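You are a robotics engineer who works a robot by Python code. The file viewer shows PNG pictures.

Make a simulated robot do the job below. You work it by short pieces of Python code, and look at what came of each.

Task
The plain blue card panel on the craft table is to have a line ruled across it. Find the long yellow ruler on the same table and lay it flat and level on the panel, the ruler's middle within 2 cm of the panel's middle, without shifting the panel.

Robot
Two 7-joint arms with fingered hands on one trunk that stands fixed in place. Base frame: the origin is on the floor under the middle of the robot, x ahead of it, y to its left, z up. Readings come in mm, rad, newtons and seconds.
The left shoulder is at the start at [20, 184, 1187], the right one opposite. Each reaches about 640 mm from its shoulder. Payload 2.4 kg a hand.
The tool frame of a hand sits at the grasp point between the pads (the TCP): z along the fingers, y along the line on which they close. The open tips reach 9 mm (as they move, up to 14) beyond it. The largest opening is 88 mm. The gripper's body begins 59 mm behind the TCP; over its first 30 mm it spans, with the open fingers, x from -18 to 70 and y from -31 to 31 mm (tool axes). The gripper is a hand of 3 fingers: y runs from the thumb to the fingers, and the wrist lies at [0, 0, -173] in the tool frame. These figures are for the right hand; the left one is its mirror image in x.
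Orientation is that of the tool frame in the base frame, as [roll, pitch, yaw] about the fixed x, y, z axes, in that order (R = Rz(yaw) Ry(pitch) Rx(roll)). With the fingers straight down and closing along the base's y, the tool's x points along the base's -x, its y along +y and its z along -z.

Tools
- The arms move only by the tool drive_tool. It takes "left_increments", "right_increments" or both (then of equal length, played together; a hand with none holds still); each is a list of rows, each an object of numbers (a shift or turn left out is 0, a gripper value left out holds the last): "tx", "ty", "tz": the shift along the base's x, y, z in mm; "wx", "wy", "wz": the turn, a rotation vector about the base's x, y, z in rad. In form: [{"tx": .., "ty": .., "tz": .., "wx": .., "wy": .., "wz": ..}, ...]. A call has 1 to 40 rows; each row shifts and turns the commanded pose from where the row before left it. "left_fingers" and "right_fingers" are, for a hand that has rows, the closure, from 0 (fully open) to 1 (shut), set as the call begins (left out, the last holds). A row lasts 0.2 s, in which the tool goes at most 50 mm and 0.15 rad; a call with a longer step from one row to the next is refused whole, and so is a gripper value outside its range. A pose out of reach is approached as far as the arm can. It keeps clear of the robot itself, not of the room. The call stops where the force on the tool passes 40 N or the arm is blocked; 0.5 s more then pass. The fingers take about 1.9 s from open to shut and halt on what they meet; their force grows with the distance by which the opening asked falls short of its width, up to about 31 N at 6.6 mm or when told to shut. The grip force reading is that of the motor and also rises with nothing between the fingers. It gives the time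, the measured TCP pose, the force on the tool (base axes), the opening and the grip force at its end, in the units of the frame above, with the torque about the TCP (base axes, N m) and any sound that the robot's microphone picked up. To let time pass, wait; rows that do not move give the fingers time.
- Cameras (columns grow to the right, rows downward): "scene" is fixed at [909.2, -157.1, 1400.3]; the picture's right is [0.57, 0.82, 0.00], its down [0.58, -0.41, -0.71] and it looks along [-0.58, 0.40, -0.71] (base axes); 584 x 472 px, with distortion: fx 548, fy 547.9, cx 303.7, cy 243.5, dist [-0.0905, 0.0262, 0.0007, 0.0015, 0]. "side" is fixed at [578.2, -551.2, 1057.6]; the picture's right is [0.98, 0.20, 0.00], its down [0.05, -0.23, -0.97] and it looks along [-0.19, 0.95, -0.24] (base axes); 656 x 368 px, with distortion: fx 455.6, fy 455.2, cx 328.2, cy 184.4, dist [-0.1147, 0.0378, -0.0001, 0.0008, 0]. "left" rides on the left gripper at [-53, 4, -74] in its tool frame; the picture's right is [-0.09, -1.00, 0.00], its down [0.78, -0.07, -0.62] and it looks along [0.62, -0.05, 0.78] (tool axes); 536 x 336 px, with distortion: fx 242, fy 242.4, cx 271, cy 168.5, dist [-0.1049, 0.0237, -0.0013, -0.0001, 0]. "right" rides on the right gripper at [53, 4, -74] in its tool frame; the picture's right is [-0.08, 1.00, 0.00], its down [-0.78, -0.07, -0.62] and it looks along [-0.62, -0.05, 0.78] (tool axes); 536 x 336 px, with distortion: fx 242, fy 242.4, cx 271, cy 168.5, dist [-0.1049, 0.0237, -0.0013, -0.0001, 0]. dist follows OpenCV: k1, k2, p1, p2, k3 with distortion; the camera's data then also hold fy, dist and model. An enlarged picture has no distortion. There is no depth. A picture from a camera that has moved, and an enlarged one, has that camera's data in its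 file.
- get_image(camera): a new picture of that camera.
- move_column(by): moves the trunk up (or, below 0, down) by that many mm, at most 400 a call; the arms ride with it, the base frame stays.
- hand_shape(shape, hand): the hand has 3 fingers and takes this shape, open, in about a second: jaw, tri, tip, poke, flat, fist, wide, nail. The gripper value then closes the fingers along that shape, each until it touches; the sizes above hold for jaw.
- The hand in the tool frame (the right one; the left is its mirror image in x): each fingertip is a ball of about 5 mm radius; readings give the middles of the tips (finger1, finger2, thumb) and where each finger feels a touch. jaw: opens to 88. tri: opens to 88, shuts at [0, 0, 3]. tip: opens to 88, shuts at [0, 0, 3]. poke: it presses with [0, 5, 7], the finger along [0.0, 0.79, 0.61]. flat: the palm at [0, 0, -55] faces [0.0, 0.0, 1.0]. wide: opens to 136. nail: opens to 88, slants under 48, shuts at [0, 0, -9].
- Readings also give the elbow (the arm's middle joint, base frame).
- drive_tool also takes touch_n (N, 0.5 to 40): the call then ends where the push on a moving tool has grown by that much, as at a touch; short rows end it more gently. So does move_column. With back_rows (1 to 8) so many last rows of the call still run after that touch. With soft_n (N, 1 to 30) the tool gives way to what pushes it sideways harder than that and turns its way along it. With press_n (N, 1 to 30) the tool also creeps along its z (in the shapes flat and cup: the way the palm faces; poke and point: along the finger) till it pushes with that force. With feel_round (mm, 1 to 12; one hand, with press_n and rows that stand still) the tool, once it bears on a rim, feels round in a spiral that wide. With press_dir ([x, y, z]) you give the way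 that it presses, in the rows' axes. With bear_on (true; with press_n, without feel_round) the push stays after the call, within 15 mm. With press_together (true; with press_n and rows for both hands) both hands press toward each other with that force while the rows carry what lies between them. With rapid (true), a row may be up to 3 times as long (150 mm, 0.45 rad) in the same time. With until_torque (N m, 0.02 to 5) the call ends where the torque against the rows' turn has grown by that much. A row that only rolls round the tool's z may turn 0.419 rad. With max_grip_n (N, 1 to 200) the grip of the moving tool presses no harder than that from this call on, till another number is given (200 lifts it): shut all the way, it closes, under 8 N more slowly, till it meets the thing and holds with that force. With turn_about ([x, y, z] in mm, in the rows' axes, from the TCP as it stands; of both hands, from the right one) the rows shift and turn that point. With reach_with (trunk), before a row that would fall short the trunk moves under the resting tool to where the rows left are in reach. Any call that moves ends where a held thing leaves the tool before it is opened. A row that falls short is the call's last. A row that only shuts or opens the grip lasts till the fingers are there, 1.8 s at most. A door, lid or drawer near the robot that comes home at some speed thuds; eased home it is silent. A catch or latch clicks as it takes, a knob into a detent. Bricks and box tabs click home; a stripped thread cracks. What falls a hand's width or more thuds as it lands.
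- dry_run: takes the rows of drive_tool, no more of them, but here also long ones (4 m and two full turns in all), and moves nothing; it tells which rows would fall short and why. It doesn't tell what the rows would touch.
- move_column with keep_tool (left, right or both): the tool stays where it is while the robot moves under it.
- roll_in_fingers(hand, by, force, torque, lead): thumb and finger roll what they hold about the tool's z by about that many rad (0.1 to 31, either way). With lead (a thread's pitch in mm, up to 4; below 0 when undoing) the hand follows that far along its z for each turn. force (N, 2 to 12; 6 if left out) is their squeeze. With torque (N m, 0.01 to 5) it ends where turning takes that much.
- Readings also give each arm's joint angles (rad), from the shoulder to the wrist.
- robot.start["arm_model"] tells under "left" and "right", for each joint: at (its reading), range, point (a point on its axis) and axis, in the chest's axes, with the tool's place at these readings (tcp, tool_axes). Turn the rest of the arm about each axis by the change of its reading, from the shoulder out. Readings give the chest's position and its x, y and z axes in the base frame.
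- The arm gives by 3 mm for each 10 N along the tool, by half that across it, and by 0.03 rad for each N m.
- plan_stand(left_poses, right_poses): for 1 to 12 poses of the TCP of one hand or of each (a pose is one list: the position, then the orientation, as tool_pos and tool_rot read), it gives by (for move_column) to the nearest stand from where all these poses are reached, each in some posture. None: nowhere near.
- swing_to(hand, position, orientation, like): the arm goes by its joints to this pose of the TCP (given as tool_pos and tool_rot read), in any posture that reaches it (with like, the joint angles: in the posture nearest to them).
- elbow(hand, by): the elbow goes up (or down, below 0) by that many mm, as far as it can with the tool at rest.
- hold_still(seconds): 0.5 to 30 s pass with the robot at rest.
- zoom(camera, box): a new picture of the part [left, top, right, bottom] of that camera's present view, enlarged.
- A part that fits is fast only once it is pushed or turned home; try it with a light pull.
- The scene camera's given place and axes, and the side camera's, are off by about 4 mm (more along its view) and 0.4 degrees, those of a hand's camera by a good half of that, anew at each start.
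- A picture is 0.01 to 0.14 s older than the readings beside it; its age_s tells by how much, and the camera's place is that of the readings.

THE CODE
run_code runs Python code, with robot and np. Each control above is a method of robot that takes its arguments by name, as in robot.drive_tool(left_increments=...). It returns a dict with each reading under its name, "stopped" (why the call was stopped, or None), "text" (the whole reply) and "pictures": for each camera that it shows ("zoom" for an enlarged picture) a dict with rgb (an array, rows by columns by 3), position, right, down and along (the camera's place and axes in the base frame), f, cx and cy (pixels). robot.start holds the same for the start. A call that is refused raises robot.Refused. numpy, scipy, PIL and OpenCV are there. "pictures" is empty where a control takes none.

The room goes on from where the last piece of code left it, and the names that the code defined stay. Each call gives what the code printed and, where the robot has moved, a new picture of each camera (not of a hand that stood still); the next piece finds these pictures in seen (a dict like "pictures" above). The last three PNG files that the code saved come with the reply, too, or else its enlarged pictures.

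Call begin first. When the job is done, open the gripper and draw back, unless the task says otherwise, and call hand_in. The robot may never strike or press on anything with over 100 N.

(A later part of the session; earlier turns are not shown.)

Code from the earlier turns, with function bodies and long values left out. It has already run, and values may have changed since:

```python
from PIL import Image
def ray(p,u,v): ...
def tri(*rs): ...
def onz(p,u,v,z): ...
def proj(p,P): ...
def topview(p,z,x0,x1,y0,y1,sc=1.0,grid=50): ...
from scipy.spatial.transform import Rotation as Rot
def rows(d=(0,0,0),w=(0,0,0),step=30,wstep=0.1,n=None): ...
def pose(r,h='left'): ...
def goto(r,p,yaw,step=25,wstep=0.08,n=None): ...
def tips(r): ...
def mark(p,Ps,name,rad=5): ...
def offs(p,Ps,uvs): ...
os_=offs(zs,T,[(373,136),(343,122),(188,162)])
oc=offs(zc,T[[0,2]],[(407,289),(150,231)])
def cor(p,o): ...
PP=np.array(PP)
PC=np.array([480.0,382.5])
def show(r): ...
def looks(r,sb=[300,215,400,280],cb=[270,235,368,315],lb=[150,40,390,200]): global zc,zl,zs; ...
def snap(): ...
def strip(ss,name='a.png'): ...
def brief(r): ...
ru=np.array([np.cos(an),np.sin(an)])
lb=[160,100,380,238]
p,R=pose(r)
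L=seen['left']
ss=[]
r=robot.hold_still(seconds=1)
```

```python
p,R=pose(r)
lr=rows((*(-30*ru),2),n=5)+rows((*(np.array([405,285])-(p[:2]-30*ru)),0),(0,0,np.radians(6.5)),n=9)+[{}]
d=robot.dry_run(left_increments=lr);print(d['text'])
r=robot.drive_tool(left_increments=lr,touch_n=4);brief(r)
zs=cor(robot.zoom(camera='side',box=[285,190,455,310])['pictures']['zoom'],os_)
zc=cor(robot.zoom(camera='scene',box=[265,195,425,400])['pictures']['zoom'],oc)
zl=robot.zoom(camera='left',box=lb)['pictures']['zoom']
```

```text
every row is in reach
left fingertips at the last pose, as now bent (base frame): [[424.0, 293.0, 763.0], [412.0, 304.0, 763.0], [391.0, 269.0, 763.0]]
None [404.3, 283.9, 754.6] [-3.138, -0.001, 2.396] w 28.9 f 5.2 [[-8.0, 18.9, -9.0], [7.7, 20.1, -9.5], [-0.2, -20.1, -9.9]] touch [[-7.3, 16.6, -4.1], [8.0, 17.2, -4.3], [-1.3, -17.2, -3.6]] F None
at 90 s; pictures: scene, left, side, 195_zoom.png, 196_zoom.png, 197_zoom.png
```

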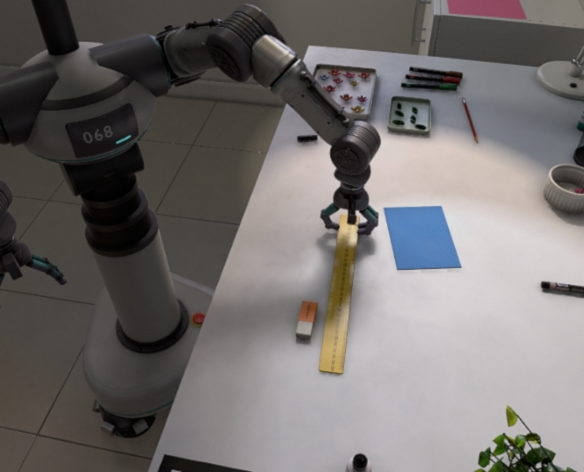

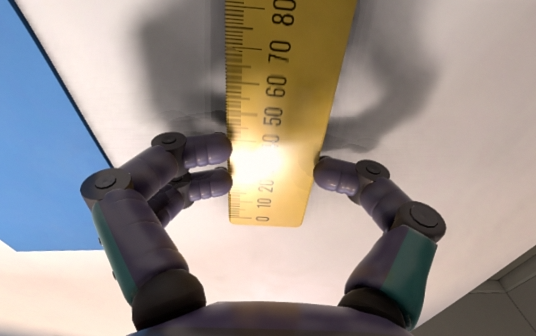

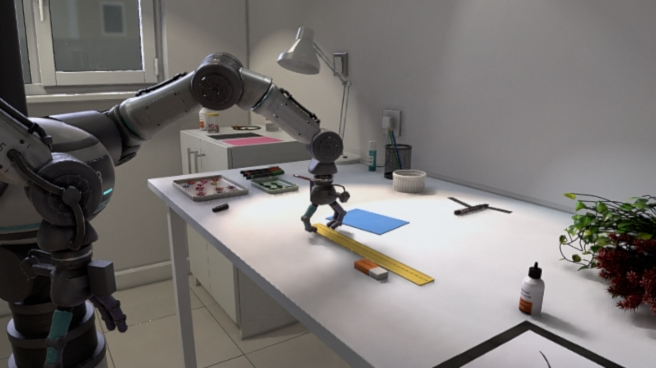

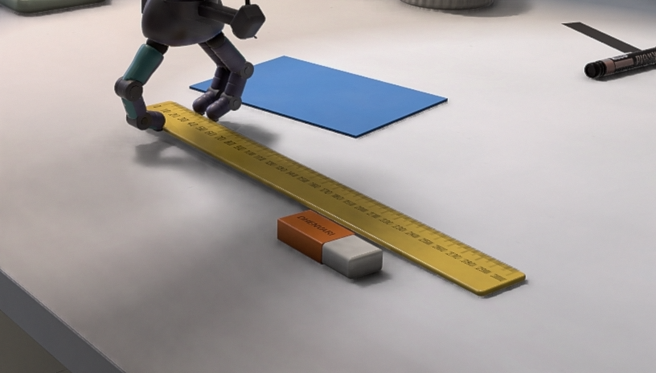

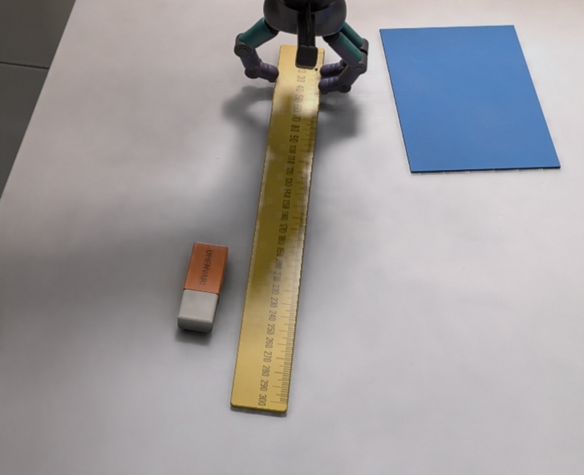

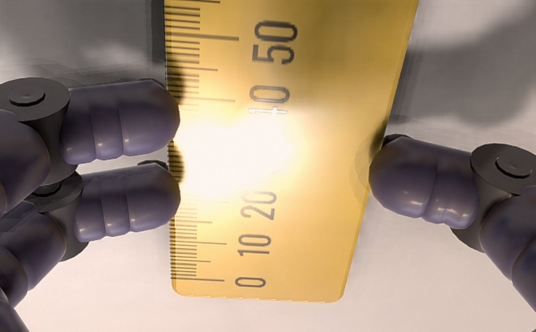

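```python
r=robot.drive_tool(left_increments=rows((0,0,-8),n=10),touch_n=1.5);brief(r)
r=robot.drive_tool(left_increments=[{}]*4,left_fingers=0.50);brief(r)
r=robot.drive_tool(left_increments=rows((0,0,16),n=3)+[{}]);brief(r)
pa=np.radians(57.3);pu=np.array([np.cos(pa),np.sin(pa)])
def Rt(a_,th): # ruler direction a_, hand tilted outward by th
    return Rot.from_rotvec(-np.radians(th)*np.array([-np.sin(a_),np.cos(a_),0]))*Rot.from_euler('xyz',[np.pi,0,a_+np.pi])
p,R=pose(r)
for ang in (57.3,40,25):
  a_=np.radians(ang);u_=np.array([np.cos(a_),np.sin(a_)])
  for S in (25,30,35,40,45):
    for th in (0,2,3,4,5,6,7,8,10):
        q=np.array([*(PC-S*u_),770])
        t=robot.dry_run(left_increments=rows(q-p,(Rt(a_,th)*R.inv()).as_rotvec(),n=6)+rows((0,0,-19),n=1))['text'].split('\n')[0]
        if 'every row' in t: print(ang,S,th);break
    else: print(ang,S,t[:200])
zs=cor(robot.zoom(camera='side',box=[285,190,455,310])['pictures']['zoom'],os_)
zc=cor(robot.zoom(camera='scene',box=[265,195,425,400])['pictures']['zoom'],oc)
```

```text
stopped in row 9 (left hand): the force on the tool changed by as much as was asked; the commanded pose now lies on the row's line, as far along as the tool got [403.4, 283.0, 748.0] [-3.136, -0.001, 2.396] w 29.3 f 4.9 [[-8.0, 18.9, -9.0], [7.7, 20.1, -9.5], [-0.2, -20.1, -9.9]] touch [[-7.1, 17.3, -3.8], [9.3, 16.4, -4.0], [-1.4, -16.8, -3.9]] F None
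None [403.4, 283.0, 747.6] [-3.138, -0.001, 2.396] w 41.3 f 0.0 [[-7.9, 26.9, -8.7], [8.3, 27.2, -9.1], [0.0, -28.2, -8.5]] touch None F [0.07, 0.25, 0.28]
None [405.8, 284.0, 765.0] [-3.138, -0.001, 2.396] w 41.3 f 0.1 [[-7.9, 26.9, -8.7], [8.3, 27.2, -9.1], [0.0, -28.2, -8.5]] touch None F None
57.3 25 6
57.3 30 4
57.3 35 3
57.3 40 2
57.3 45 0
40 25 4
40 30 2
40 35 2
40 40 0
40 45 0
25 25 4
25 30 2
25 35 0
25 40 0
25 45 0
at 96 s; pictures: scene, left, side, 237_zoom.png, 238_zoom.png
```

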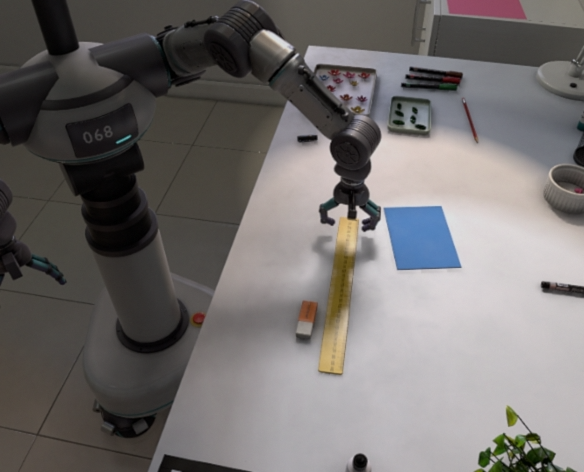

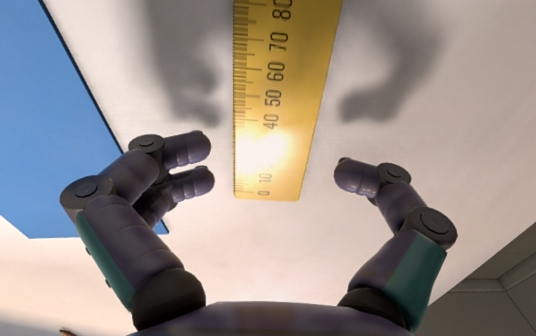

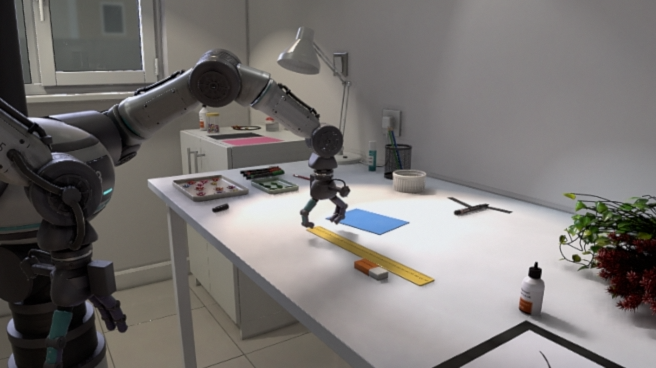

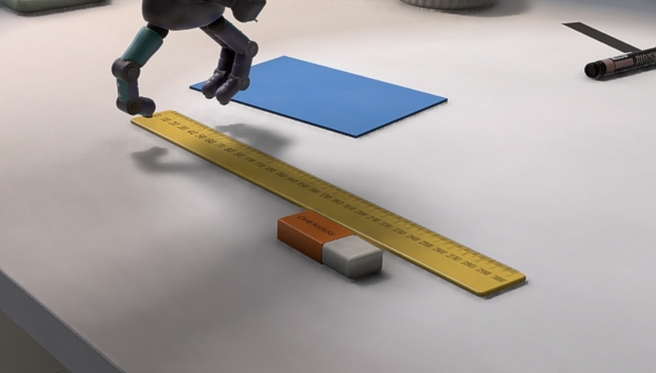

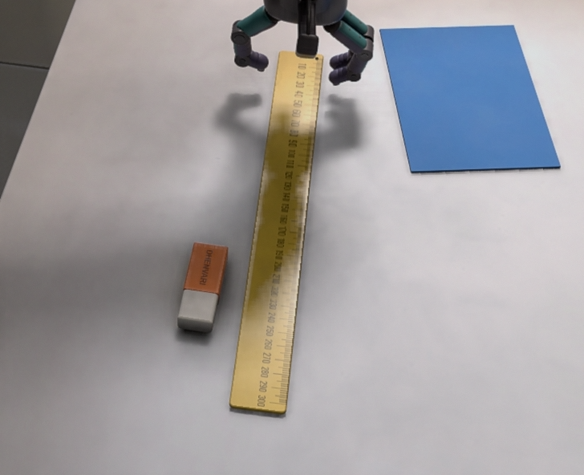

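```python
RP=[]
for (sp,ap) in [((131,120),(277,51)),((481,292),(229,406)),((527,277),(285,412))]:
    t=tri(ray(zs,*sp),ray(zc,*ap));print(t);RP.append(t[0])
RP=np.array(RP);print(onz(zc,323,54,750.4))
RC=(RP[0,:2]+RP[2,:2])/2;v=RP[1,:2]-RP[0,:2];an=np.arctan2(v[1],v[0]);ru=v/np.linalg.norm(v);print(RC,np.degrees(an),np.linalg.norm(v))
g=RC-30*ru
lr=goto(r,[*g,765],an+np.pi,step=15)+rows((0,0,-8),n=2)
d=robot.dry_run(left_increments=lr+rows((0,0,-12)));print(d['text'])
if 'every row is in reach' in d['text']:
    r=robot.drive_tool(left_increments=lr+[{},{}]);brief(r)
sb=[315,218,390,260];cb=[300,235,375,295]
looks(r,sb,cb,lb)
```

```text
(array([365.9, 295.2, 751.5]), [1.1, 1.1])
(array([594.4,  83.7, 751.8]), [0.1, 0.1])
(array([616.5, 108.5, 750.5]), [0.7, 0.7])
[386.2 323.2 750.4]
[491.2 201.8] -42.77797512691043 311.3030994917687
every row is in reach
left fingertips at the last pose, as now bent (base frame): [[492.0, 237.0, 754.0], [480.0, 247.0, 754.0], [449.0, 201.0, 754.0]]
None [468.1, 221.7, 755.8] [3.137, -0.006, 2.398] w 41.3 f 0.1 [[-7.9, 26.9, -8.7], [8.3, 27.2, -9.1], [0.0, -28.2, -8.5]] touch None F [-0.14, 0.1, -0.12]
at 98 s; pictures: scene, left, side, a.png, b.png, c.png
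```

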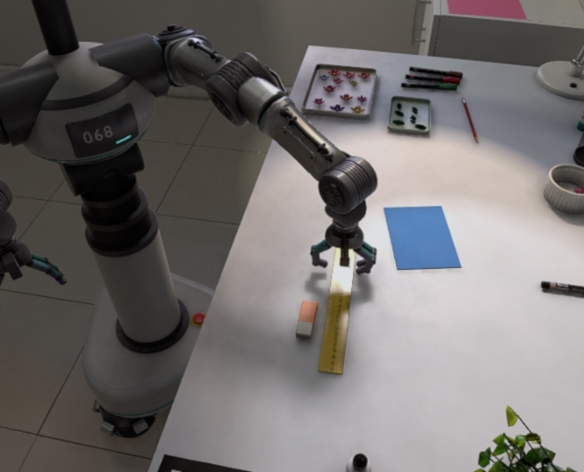

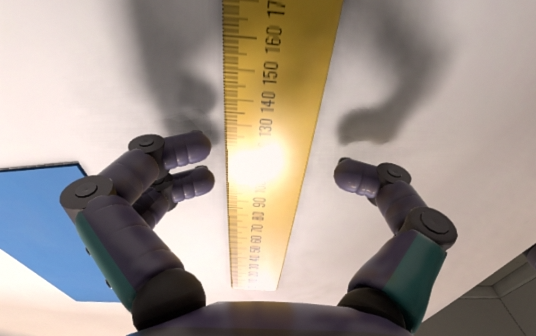

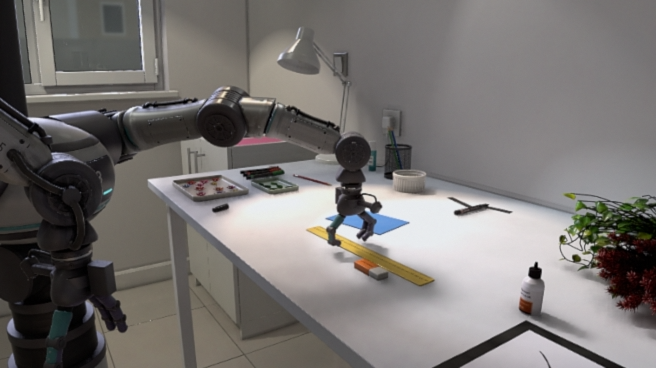

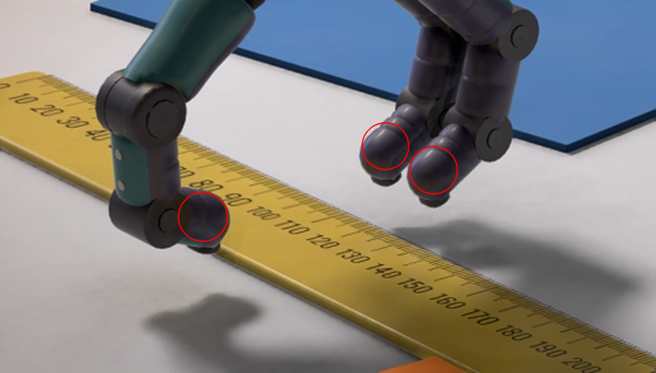

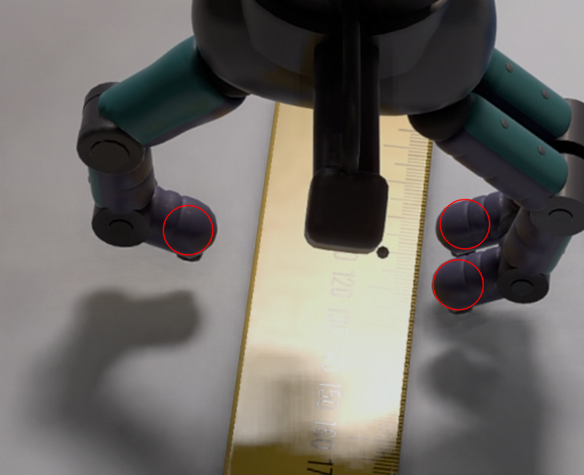

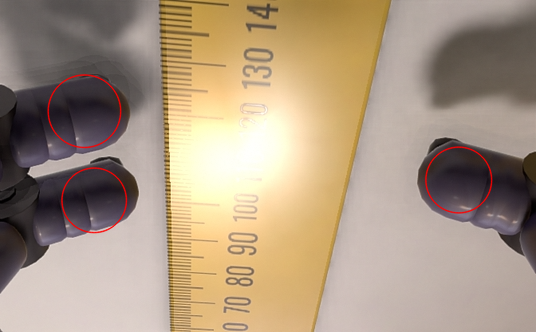

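```python
p,R=pose(r);L=seen['left']
e=np.array([R.inv().apply(onz(L,*uv,750.4)-p) for uv in [(221.5,1),(231,286),(342,1),(276,290)]]);print(e)
y0=np.mean([np.interp(0,e[:2,0],e[:2,1]),np.interp(0,e[2:,0],e[2:,1])]);sl=np.mean([(e[1,1]-e[0,1])/(e[1,0]-e[0,0]),(e[3,1]-e[2,1])/(e[3,0]-e[2,0])]);print(y0,sl)
dv=R.apply([-2,y0+0.4,0]);dv[2]=-4
Rg=Rot.from_euler('xyz',[np.pi,0,r['left_tool_rot'][2]-sl])
r=robot.drive_tool(left_increments=rows(dv,(Rg*R.inv()).as_rotvec(),n=3)+[{}],left_fingers=0.49);brief(r)
r=robot.drive_tool(left_increments=[{}]*8,press_n=3);brief(r)
strip([snap()])
```

```text
[[-48.   18.5   5.2]
 [121.6  19.    6.2]
 [-51.1 -15.2   5. ]
 [124.6 -14.    6.1]]
1.8993058414820254 0.005031539452902417
None [470.7, 221.3, 751.9] [-3.138, 0.004, 2.399] w 43.6 f 0.0 [[-7.9, 26.9, -8.7], [8.2, 27.6, -8.2], [0.0, -28.2, -8.5]] touch None F None
None [472.1, 221.9, 746.4] [-3.14, 0.003, 2.399] w 42.9 f 0.1 [[-7.9, 26.9, -8.7], [8.5, 27.2, -9.2], [0.0, -28.2, -8.5]] touch [[-6.4, 24.6, -1.9], [7.7, 25.2, -3.4], None] F [-0.04, 0.12, 1.25]
at 101 s; pictures: scene, left, side, a.png
```

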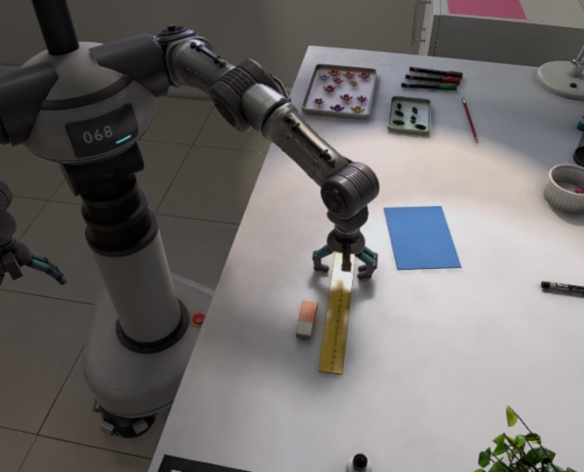

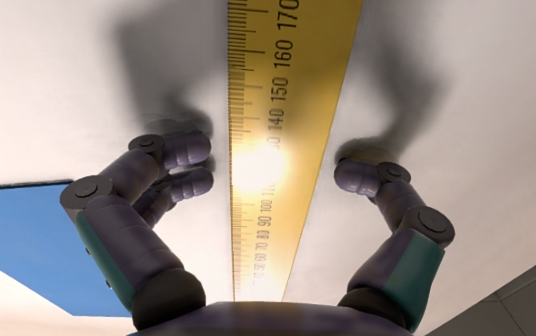

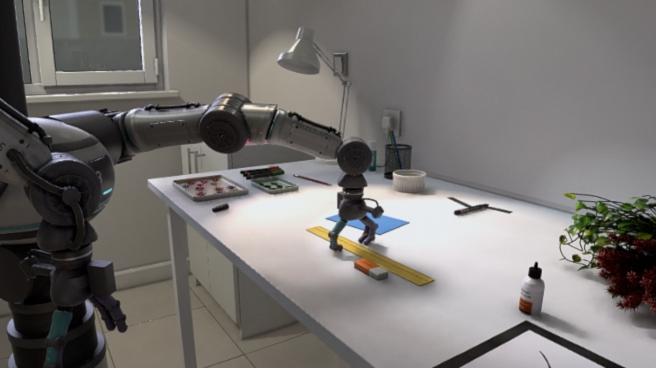

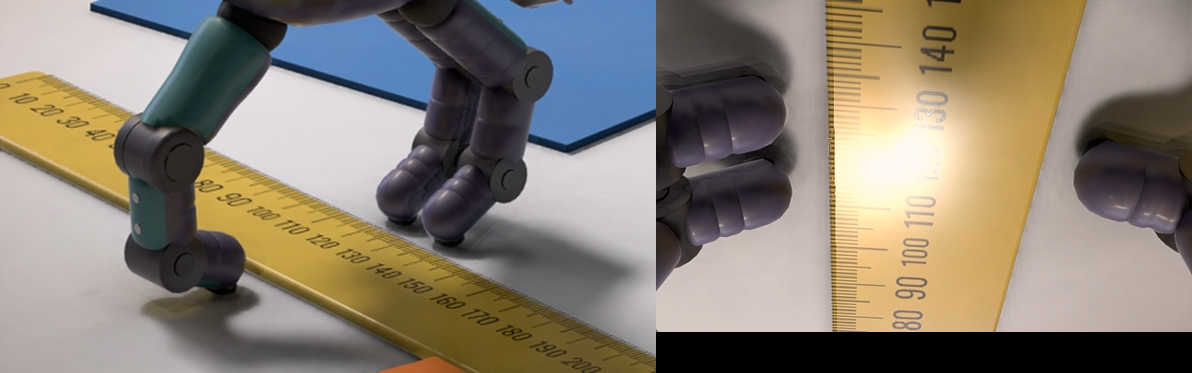

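```python
ss=[]
r=robot.drive_tool(left_increments=[{}]*8,left_fingers=0.78,max_grip_n=5,press_n=3);brief(r);ss.append(snap())
wb=[290,205,450,300]
w0=robot.zoom(camera='side',box=wb)['pictures']['zoom']
r=robot.drive_tool(left_increments=rows((0,0,10),n=3)+[{},{}]);brief(r);ss.append(snap())
w1=robot.zoom(camera='side',box=wb)['pictures']['zoom']
r=robot.hold_still(seconds=2);brief(r);ss.append(snap())
w2=robot.zoom(camera='side',box=wb)['pictures']['zoom']
Image.fromarray(np.vstack([w['rgb'] for w in (w0,w1,w2)])).save('b.png');strip(ss)
```

```text
None [471.6, 221.8, 748.0] [-3.138, 0.007, 2.398] w 29.7 f 5.4 [[-8.3, 20.4, -8.3], [7.9, 20.4, -8.8], [0.7, -21.3, -8.8]] touch [[-6.5, 17.3, -5.4], [8.0, 17.8, -4.5], [0.9, -17.2, -4.0]] F [-0.58, 0.02, 3.38]
None [471.3, 222.2, 755.8] [-3.138, 0.007, 2.398] w 28.2 f 4.4 [[-8.3, 18.8, -7.9], [8.3, 19.5, -8.8], [0.7, -21.3, -8.8]] touch [[-7.4, 17.1, -3.8], [7.5, 17.2, -3.5], [-0.2, -16.1, -3.4]] F [-0.08, -0.18, -0.64]
None [471.3, 222.2, 755.6] [-3.138, 0.007, 2.398] w 28.2 f 5.3 [[-8.3, 18.8, -7.9], [8.3, 19.5, -8.8], [0.7, -21.3, -8.8]] touch [[-7.1, 17.0, -3.8], [8.5, 16.4, -4.2], [0.2, -16.9, -3.1]] F [0.21, 0.13, 0.11]
at 106 s; pictures: scene, left, side, b.png, a.png
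```

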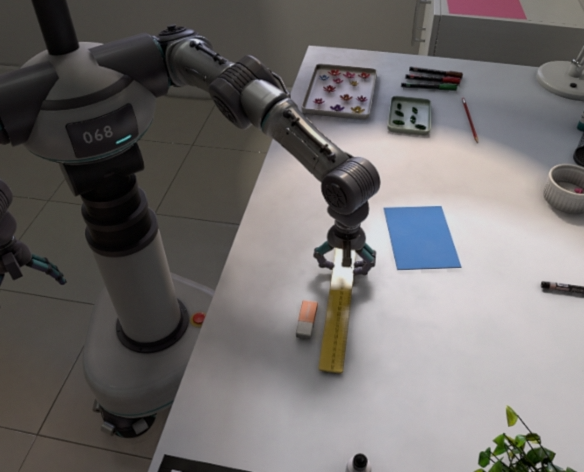

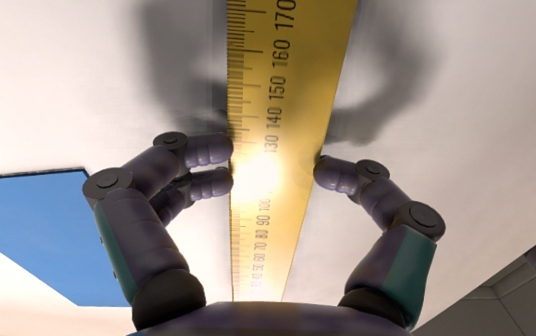

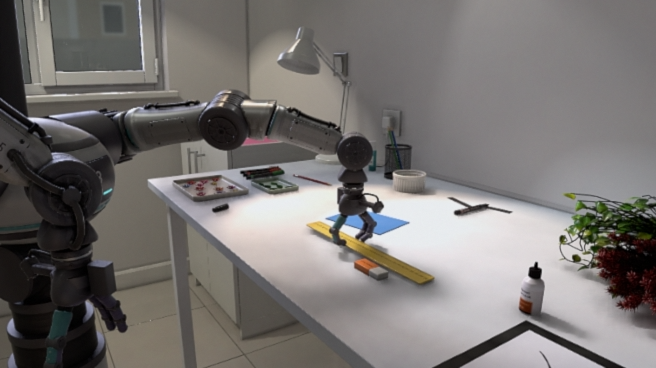

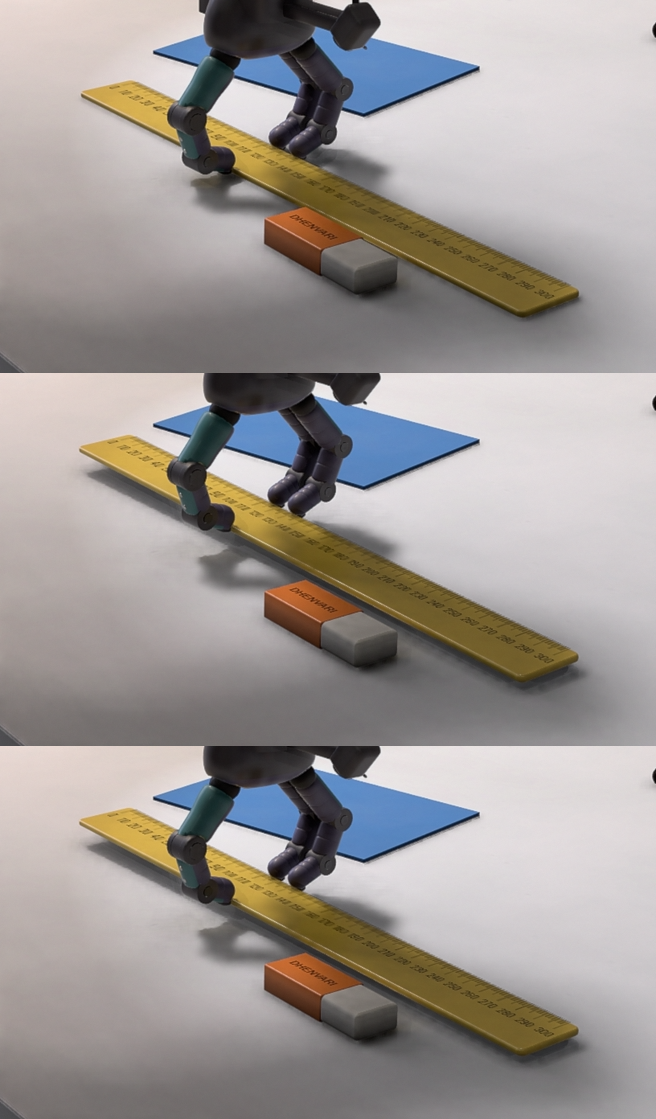

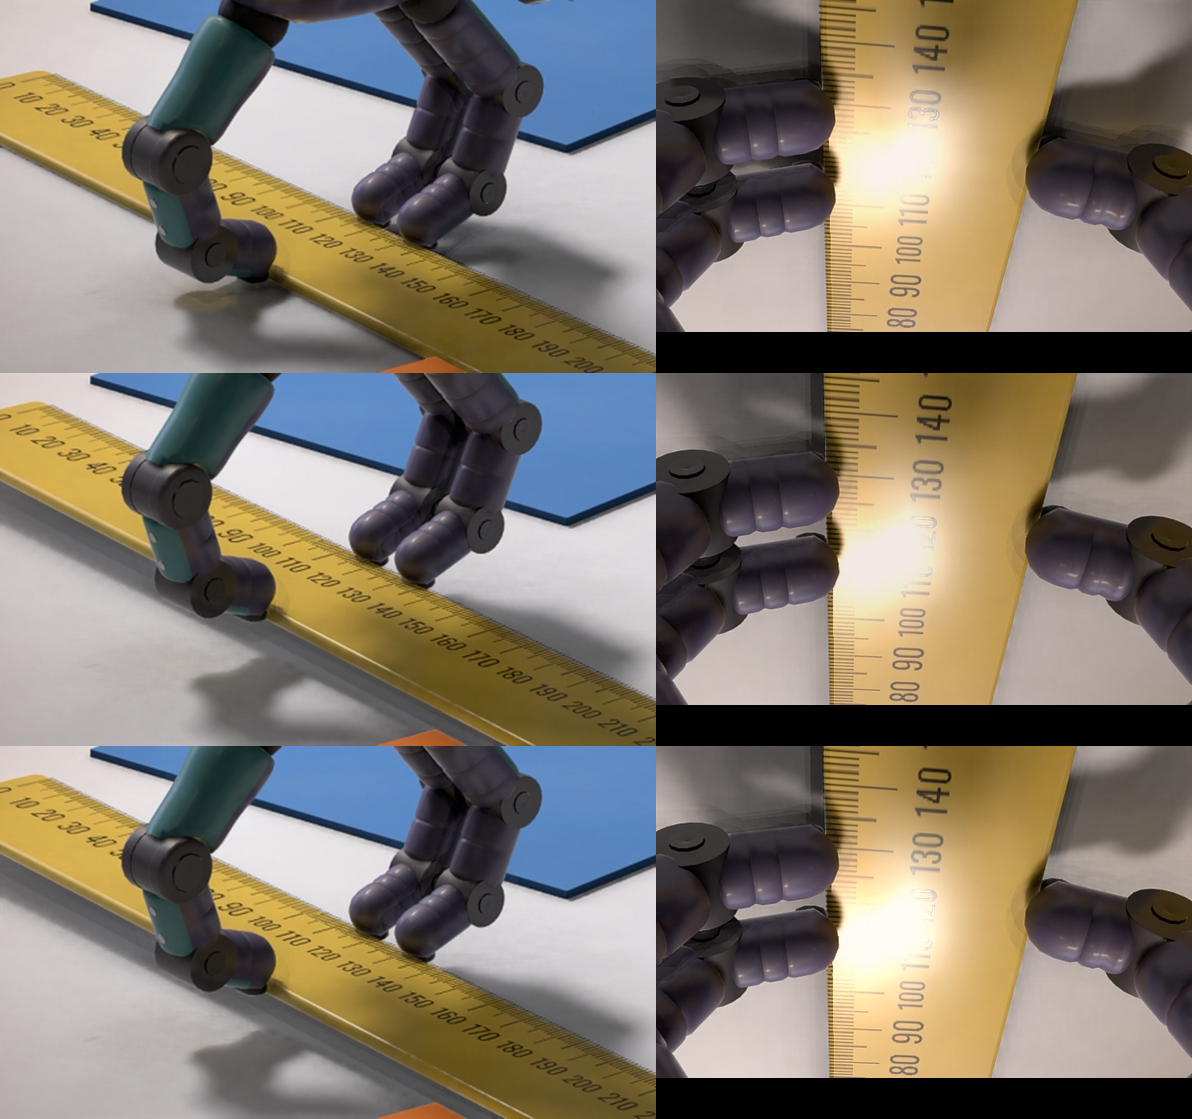

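```python
S=27.5;TH=4
p,R=pose(r)
q=np.array([*(PC-S*pu-3*np.array([0.92,0.39])),774])
a0=r['left_tool_rot'][2]-np.pi
path=[(p+np.array([0,0,18*k/4]),Rt(a0,1.0*k/4)) for k in range(1,5)]
p1=path[-1][0];N=30
for k in range(1,N+1):
    t=k/N;t=t*t*(3-2*t)
    path.append((p1+(q-p1)*t-np.array([8*np.sin(np.pi*t),0,0]),Rt(a0+(pa-a0)*t,1+(TH-1)*t**2)))
lr=[];pp,RR=p,R
for P_,R_ in path:
    lr+=rows(P_-pp,(R_*RR.inv()).as_rotvec(),n=1);pp,RR=P_,R_
d=robot.dry_run(left_increments=lr+rows((0,0,-26),n=2));print(d['text'])
if 'every row is in reach' in d['text']:
    r=robot.drive_tool(left_increments=lr+[{}]);brief(r);print(q,r['left_joint angles'],r['chest position'])
    zs=cor(robot.zoom(camera='side',box=[290,170,450,265])['pictures']['zoom'],os_)
    zc=cor(robot.zoom(camera='scene',box=[320,170,530,300])['pictures']['zoom'],oc)
```

```text
every row is in reach
left fingertips at the last pose, as now bent (base frame): [[450.0, 375.0, 757.0], [442.0, 362.0, 757.0], [480.0, 347.0, 758.0]]
None [460.4, 357.0, 773.9] [3.138, 0.066, -2.157] w 27.5 f 4.7 [[-8.3, 18.8, -7.9], [8.0, 19.1, -8.7], [0.7, -21.3, -8.8]] touch [[-6.4, 17.1, -2.9], [8.3, 16.8, -4.1], [-0.1, -17.6, -3.0]] F None
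[462.4 358.2 774. ] [1.686, 0.283, -0.653, 0.26, 0.583, -1.412, 2.124] [0.8, -0.4, 943.1]
at 114 s; pictures: scene, left, side, 266_zoom.png, 267_zoom.png
```

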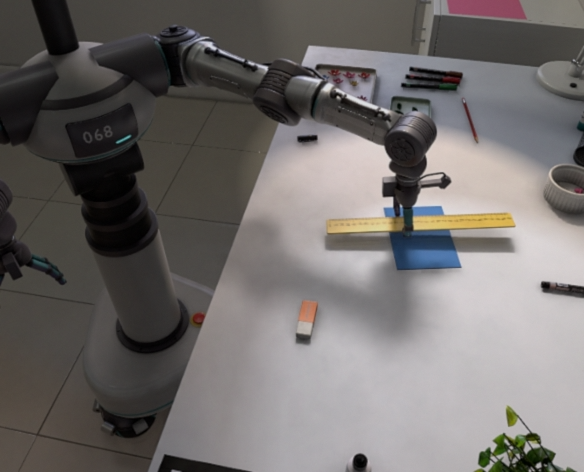

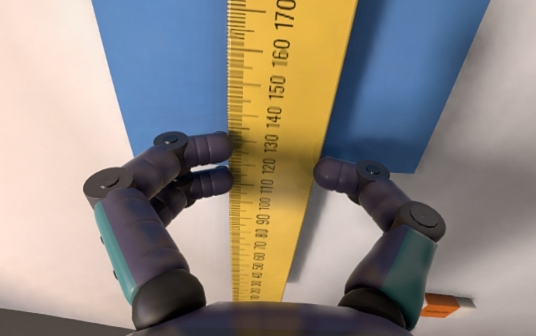

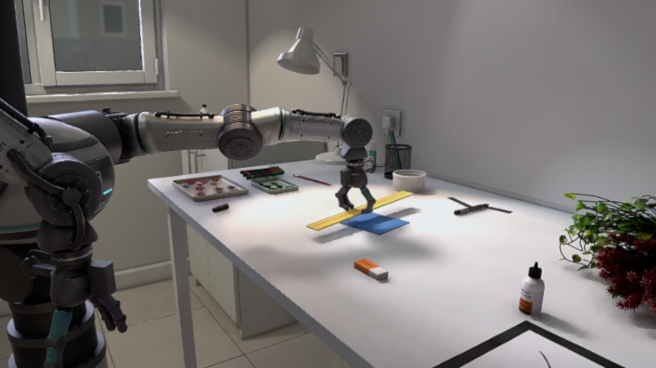

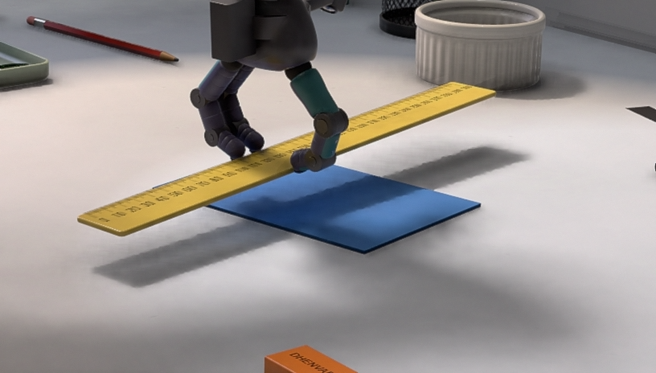

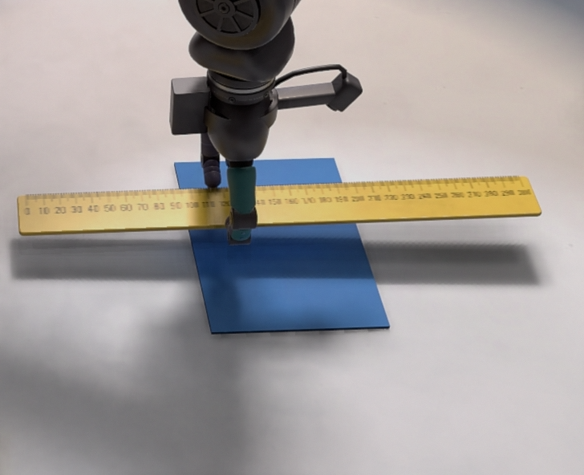

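```python
RP=[]
for (sp,ap) in [((77,217),(18,195)),((122,233),(19,234)),((452,82),(528,176)),((497,91),(543,213))]:
    t=tri(ray(zs,*sp),ray(zc,*ap));print(t);RP.append(t[0])
RP=np.array(RP);m=RP.mean(0);v=RP[2:].mean(0)-RP[:2].mean(0)
print(m,m[:2]-PC,np.degrees(np.arctan2(v[1],v[0])),np.degrees(np.arcsin(v[2]/np.linalg.norm(v))))
print([tri(ray(zs,*sp),ray(zc,*ap)) for sp,ap in [((365,251),(211,330)),((481,204),(389,326))]])
L=seen['left'];print([onz(L,*uv,750) for uv in [(414,172),(490,1),(91,1),(133,155)]])
```

```text
(array([374.2, 261.2, 770.8]), [0.7, 0.7])
(array([402. , 241.1, 771. ]), [0.3, 0.3])
(array([548.5, 520.9, 782.2]), [0.0, 0.0])
(array([576.2, 501. , 783.1]), [0.0, 0.0])
[475.2 381.  776.8] [-4.8 -1.5] 56.15126473957151 2.148885082848397
[(array([514.5, 297.8, 750.1]), [1.1, 1.1]), (array([570.6, 386.2, 749.2]), [0.6, 0.6])]
[array([515. , 297.1, 750. ]), array([557., 363., 750.]), array([426.7, 433.5, 750. ]), array([391.7, 377.1, 750. ])]
at 114 s; pictures: none, as the robot has not moved
```

```python
r=robot.drive_tool(left_increments=rows((1.5,0.5,-18),(0,0,0.015),n=7)+[{}],touch_n=1.5);brief(r)
zs=cor(robot.zoom(camera='side',box=[300,185,425,255])['pictures']['zoom'],os_)
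zc=cor(robot.zoom(camera='scene',box=[320,170,530,300])['pictures']['zoom'],oc)
zl=robot.zoom(camera='left',box=lb)['pictures']['zoom']
```

```text
None [460.5, 357.3, 754.8] [-3.141, 0.07, -2.148] w 27.5 f 5.2 [[-8.7, 19.5, -9.5], [7.9, 19.3, -9.1], [-0.1, -20.7, -7.7]] touch [[-6.5, 16.9, -4.7], [8.1, 16.5, -3.7], [0.3, -17.8, -3.2]] F None
at 117 s; pictures: scene, left, side, 270_zoom.png, 271_zoom.png, 272_zoom.png
```

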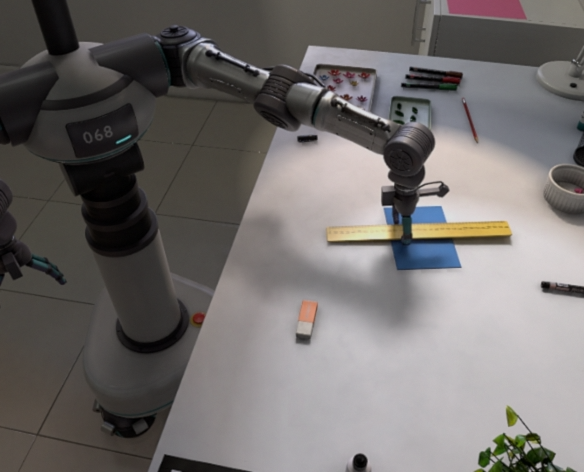

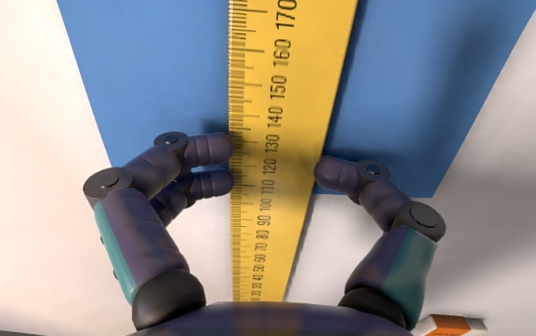

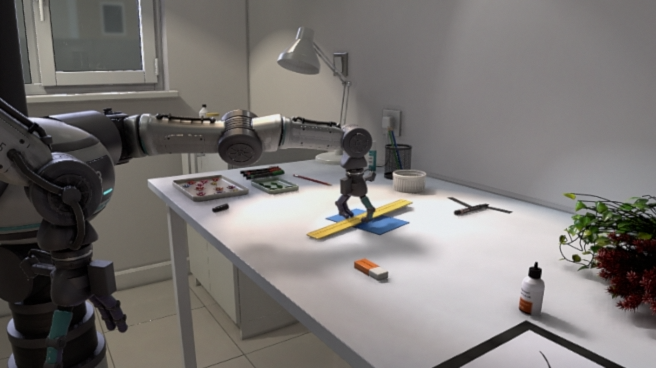

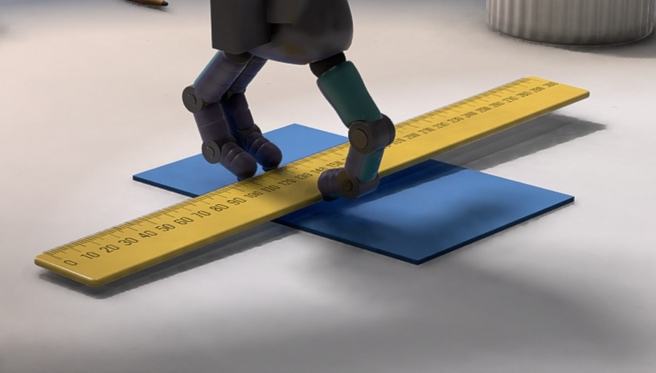

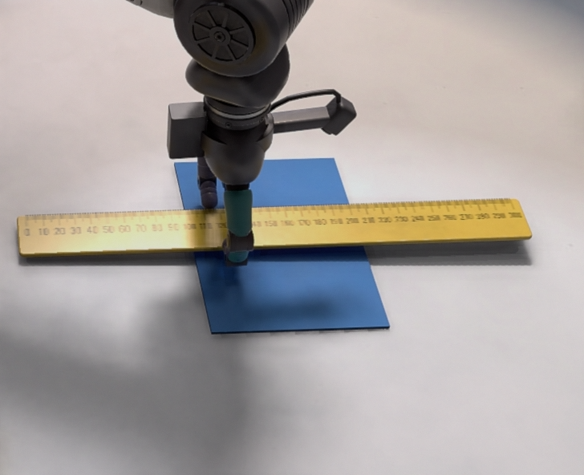

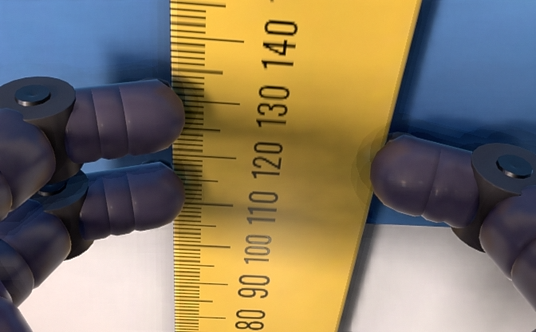

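```python
r=robot.drive_tool(left_increments=rows((0,0,-3),n=4)+[{},{}],touch_n=1.2);brief(r)
zs=cor(robot.zoom(camera='side',box=[300,185,425,255])['pictures']['zoom'],os_)
zs2=cor(robot.zoom(camera='side',box=[330,198,395,235])['pictures']['zoom'],os_)
```

```text
None [459.9, 356.0, 753.1] [3.141, 0.069, -2.149] w 27.5 f 5.0 [[-8.7, 19.5, -9.5], [7.9, 19.3, -9.1], [-0.1, -20.7, -7.7]] touch [[-7.1, 15.8, -4.0], [8.2, 16.6, -4.1], [0.0, -17.7, -3.8]] F [0.31, -0.28, -0.34]
at 118 s; pictures: scene, side, 275_zoom.png, 276_zoom.png
```

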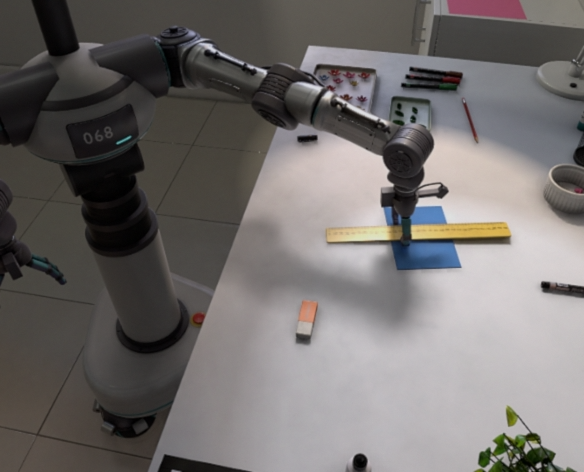

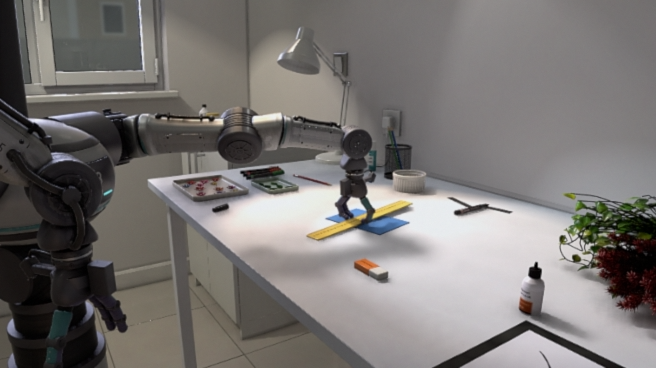

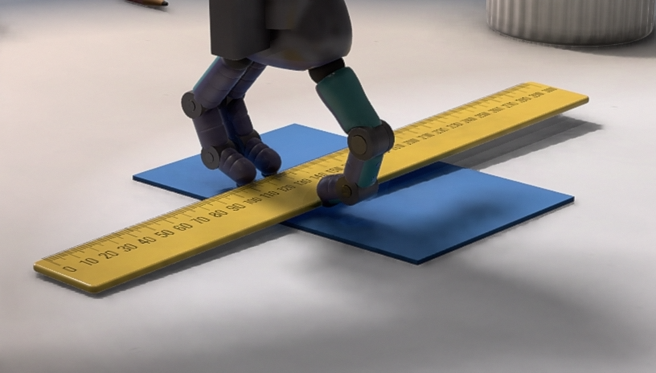

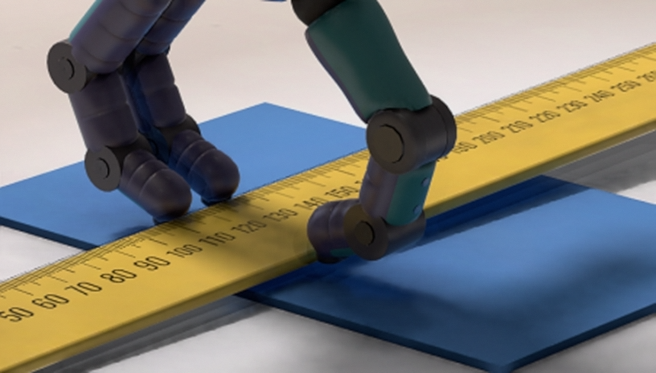

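```python
r=robot.drive_tool(left_increments=rows((0,0,-1.0),n=2)+[{}],touch_n=1.2);brief(r)
r=robot.drive_tool(left_increments=[{}]*5,left_fingers=0.52);brief(r)
zs=cor(robot.zoom(camera='side',box=[300,185,425,255])['pictures']['zoom'],os_)
zl=robot.zoom(camera='left',box=lb)['pictures']['zoom']
```

```text
None [457.8, 356.8, 752.7] [3.139, 0.067, -2.15] w 27.5 f 5.1 [[-8.7, 19.5, -9.5], [7.9, 19.3, -9.1], [-0.1, -20.7, -7.7]] touch [[-7.1, 16.1, -3.2], [8.4, 16.4, -4.2], [-0.3, -18.0, -3.0]] F None
None [458.0, 356.8, 753.0] [-3.14, 0.07, -2.15] w 40.9 f 0.0 [[-8.0, 26.0, -8.8], [7.9, 25.9, -9.3], [0.0, -27.0, -9.2]] touch None F [-0.05, -0.07, -0.1]
at 121 s; pictures: scene, left, side, 280_zoom.png, 281_zoom.png
```

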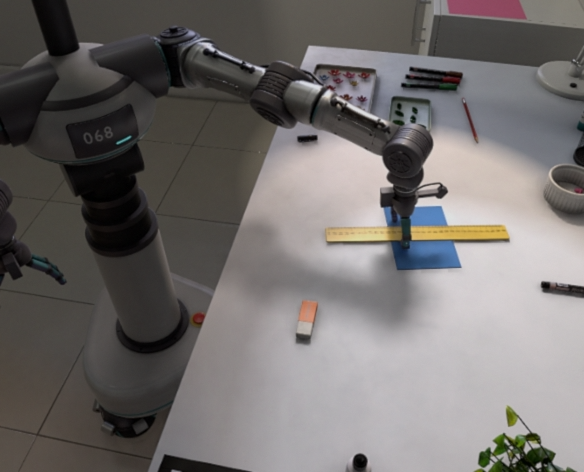

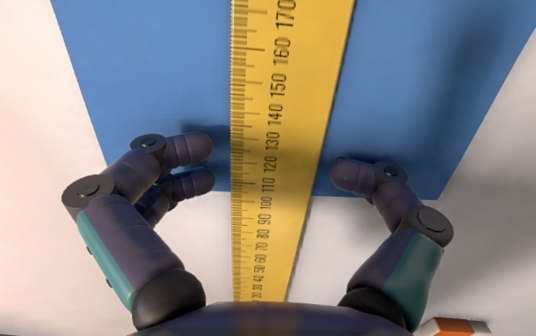

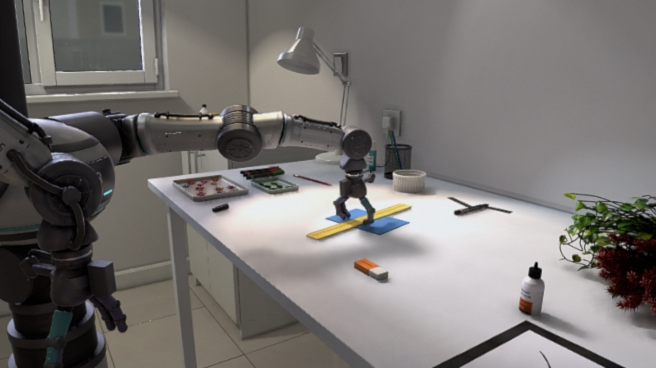

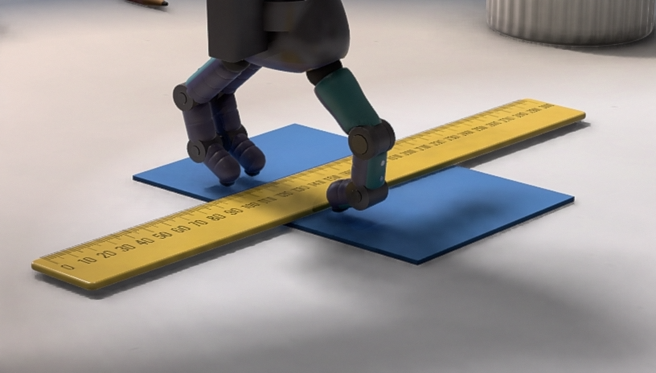

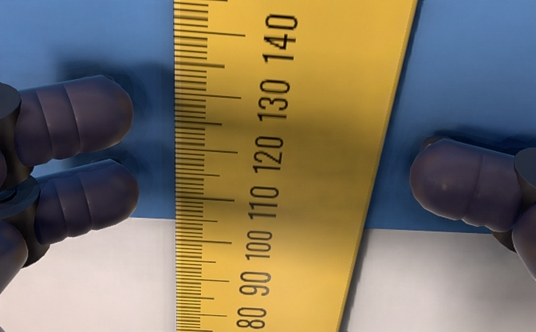

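```python
lr=rows((0,0,20),n=4)+rows((-25,-15,40),n=4)
print(robot.dry_run(left_increments=lr)['text'].split('\n')[0])
r=robot.drive_tool(left_increments=lr);brief(r)
if r['stopped'] is None and r['left_tool_pos'][2]>800:
    lr=goto(r,[310,290,900],np.pi,step=20)
    d=robot.dry_run(left_increments=lr);print(d['text'].split('\n')[0])
    r=robot.drive_tool(left_increments=lr,left_fingers=0.0);brief(r)
zs=cor(robot.zoom(camera='side',box=[300,185,425,255])['pictures']['zoom'],os_)
zc=cor(robot.zoom(camera='scene',box=[320,170,530,300])['pictures']['zoom'],oc)
zp=cor(robot.zoom(camera='scene',box=[360,180,480,290])['pictures']['zoom'],oc)
```

```text
every row is in reach
None [436.2, 340.6, 812.8] [-3.14, 0.07, -2.15] w 40.9 f 0.0 [[-8.0, 26.0, -8.8], [7.9, 25.9, -9.3], [0.0, -27.0, -9.2]] touch None F None
every row is in reach
None [309.8, 288.9, 899.2] [3.138, 0.004, 3.141] w 87.2 f 0.0 [[-7.9, 49.6, 3.2], [7.5, 48.7, 3.4], [0.3, -50.5, 3.2]] touch None F None
at 126 s; pictures: scene, left, side, 287_zoom.png, 288_zoom.png, 289_zoom.png
```

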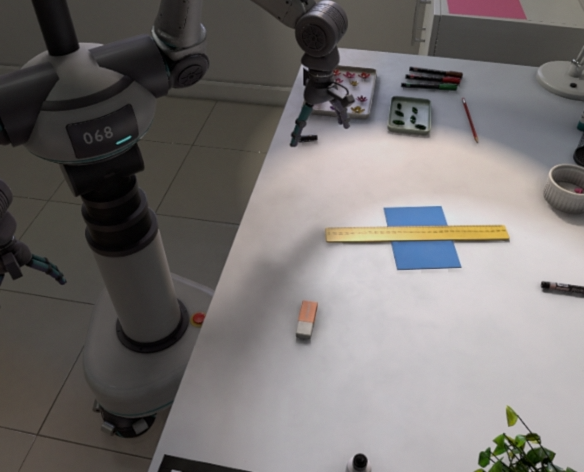

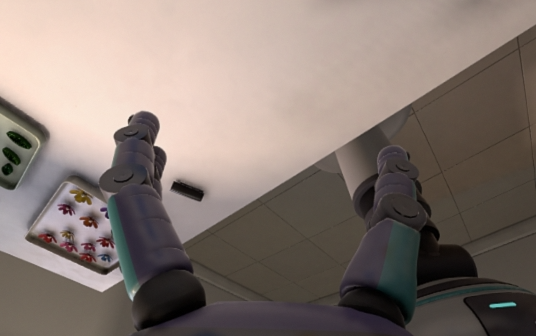

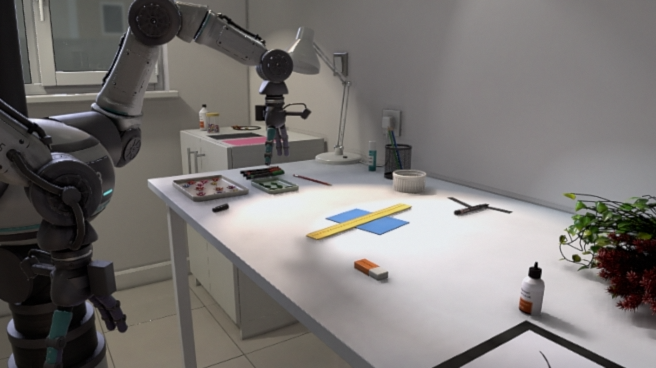

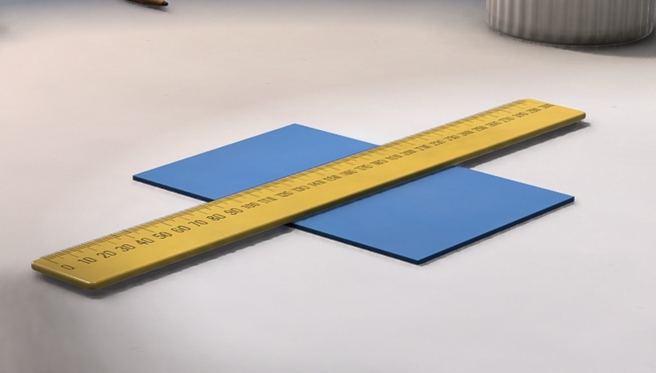

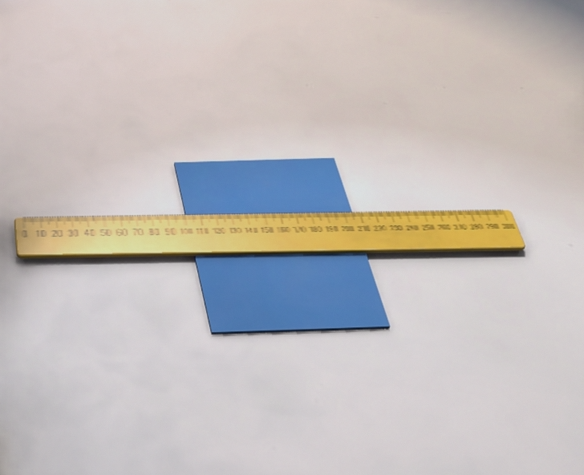

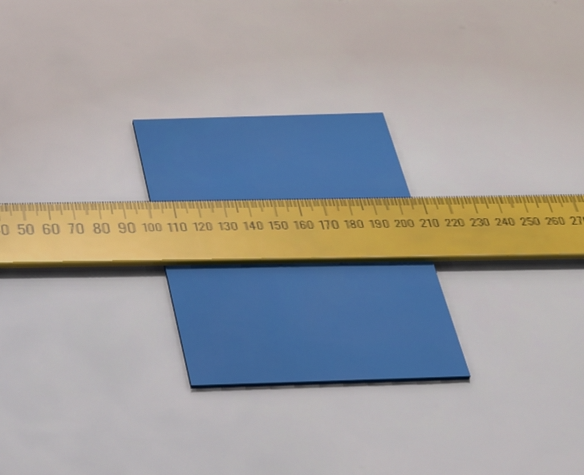

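```python
RP=[]
for (sp,ap) in [((30,263),(14,218)),((90,285),(16,255)),((527,98),(510,210)),((587,113),(526,247))]:
    t=tri(ray(zs,*sp),ray(zc,*ap));print(t);RP.append(t[0])
RP=np.array(RP);m=RP.mean(0);v=RP[2:].mean(0)-RP[:2].mean(0)
PN=np.array([tri(ray(zs,*sp),ray(zc,*ap))[0] for sp,ap in [((133,177),(174,162)),((295,124),(334,158)),((574,197),(389,326)),((419,261),(211,330))]])
print('panel',PN.mean(0),'start',PP.mean(0))
print('ruler',m,'offset',np.linalg.norm(m[:2]-PN.mean(0)[:2]),'slope deg',np.degrees(np.arcsin(v[2]/np.linalg.norm(v))))
```

```text
(array([374.2, 258.7, 752.8]), [0.6, 0.6])
(array([401.3, 240.1, 752.9]), [0.5, 0.5])
(array([545.7, 519.8, 751.7]), [0.3, 0.3])
(array([573.4, 502.1, 751.2]), [0.4, 0.4])
panel [479.6 382.4 749.3] start [479.9 382.5 749. ]
ruler [473.6 380.2 752.2] offset 6.326096720981117 slope deg -0.2535625391693445
at 126 s; pictures: none, as the robot has not moved
```

Request:
hand_in()

```text
Handed in.
```

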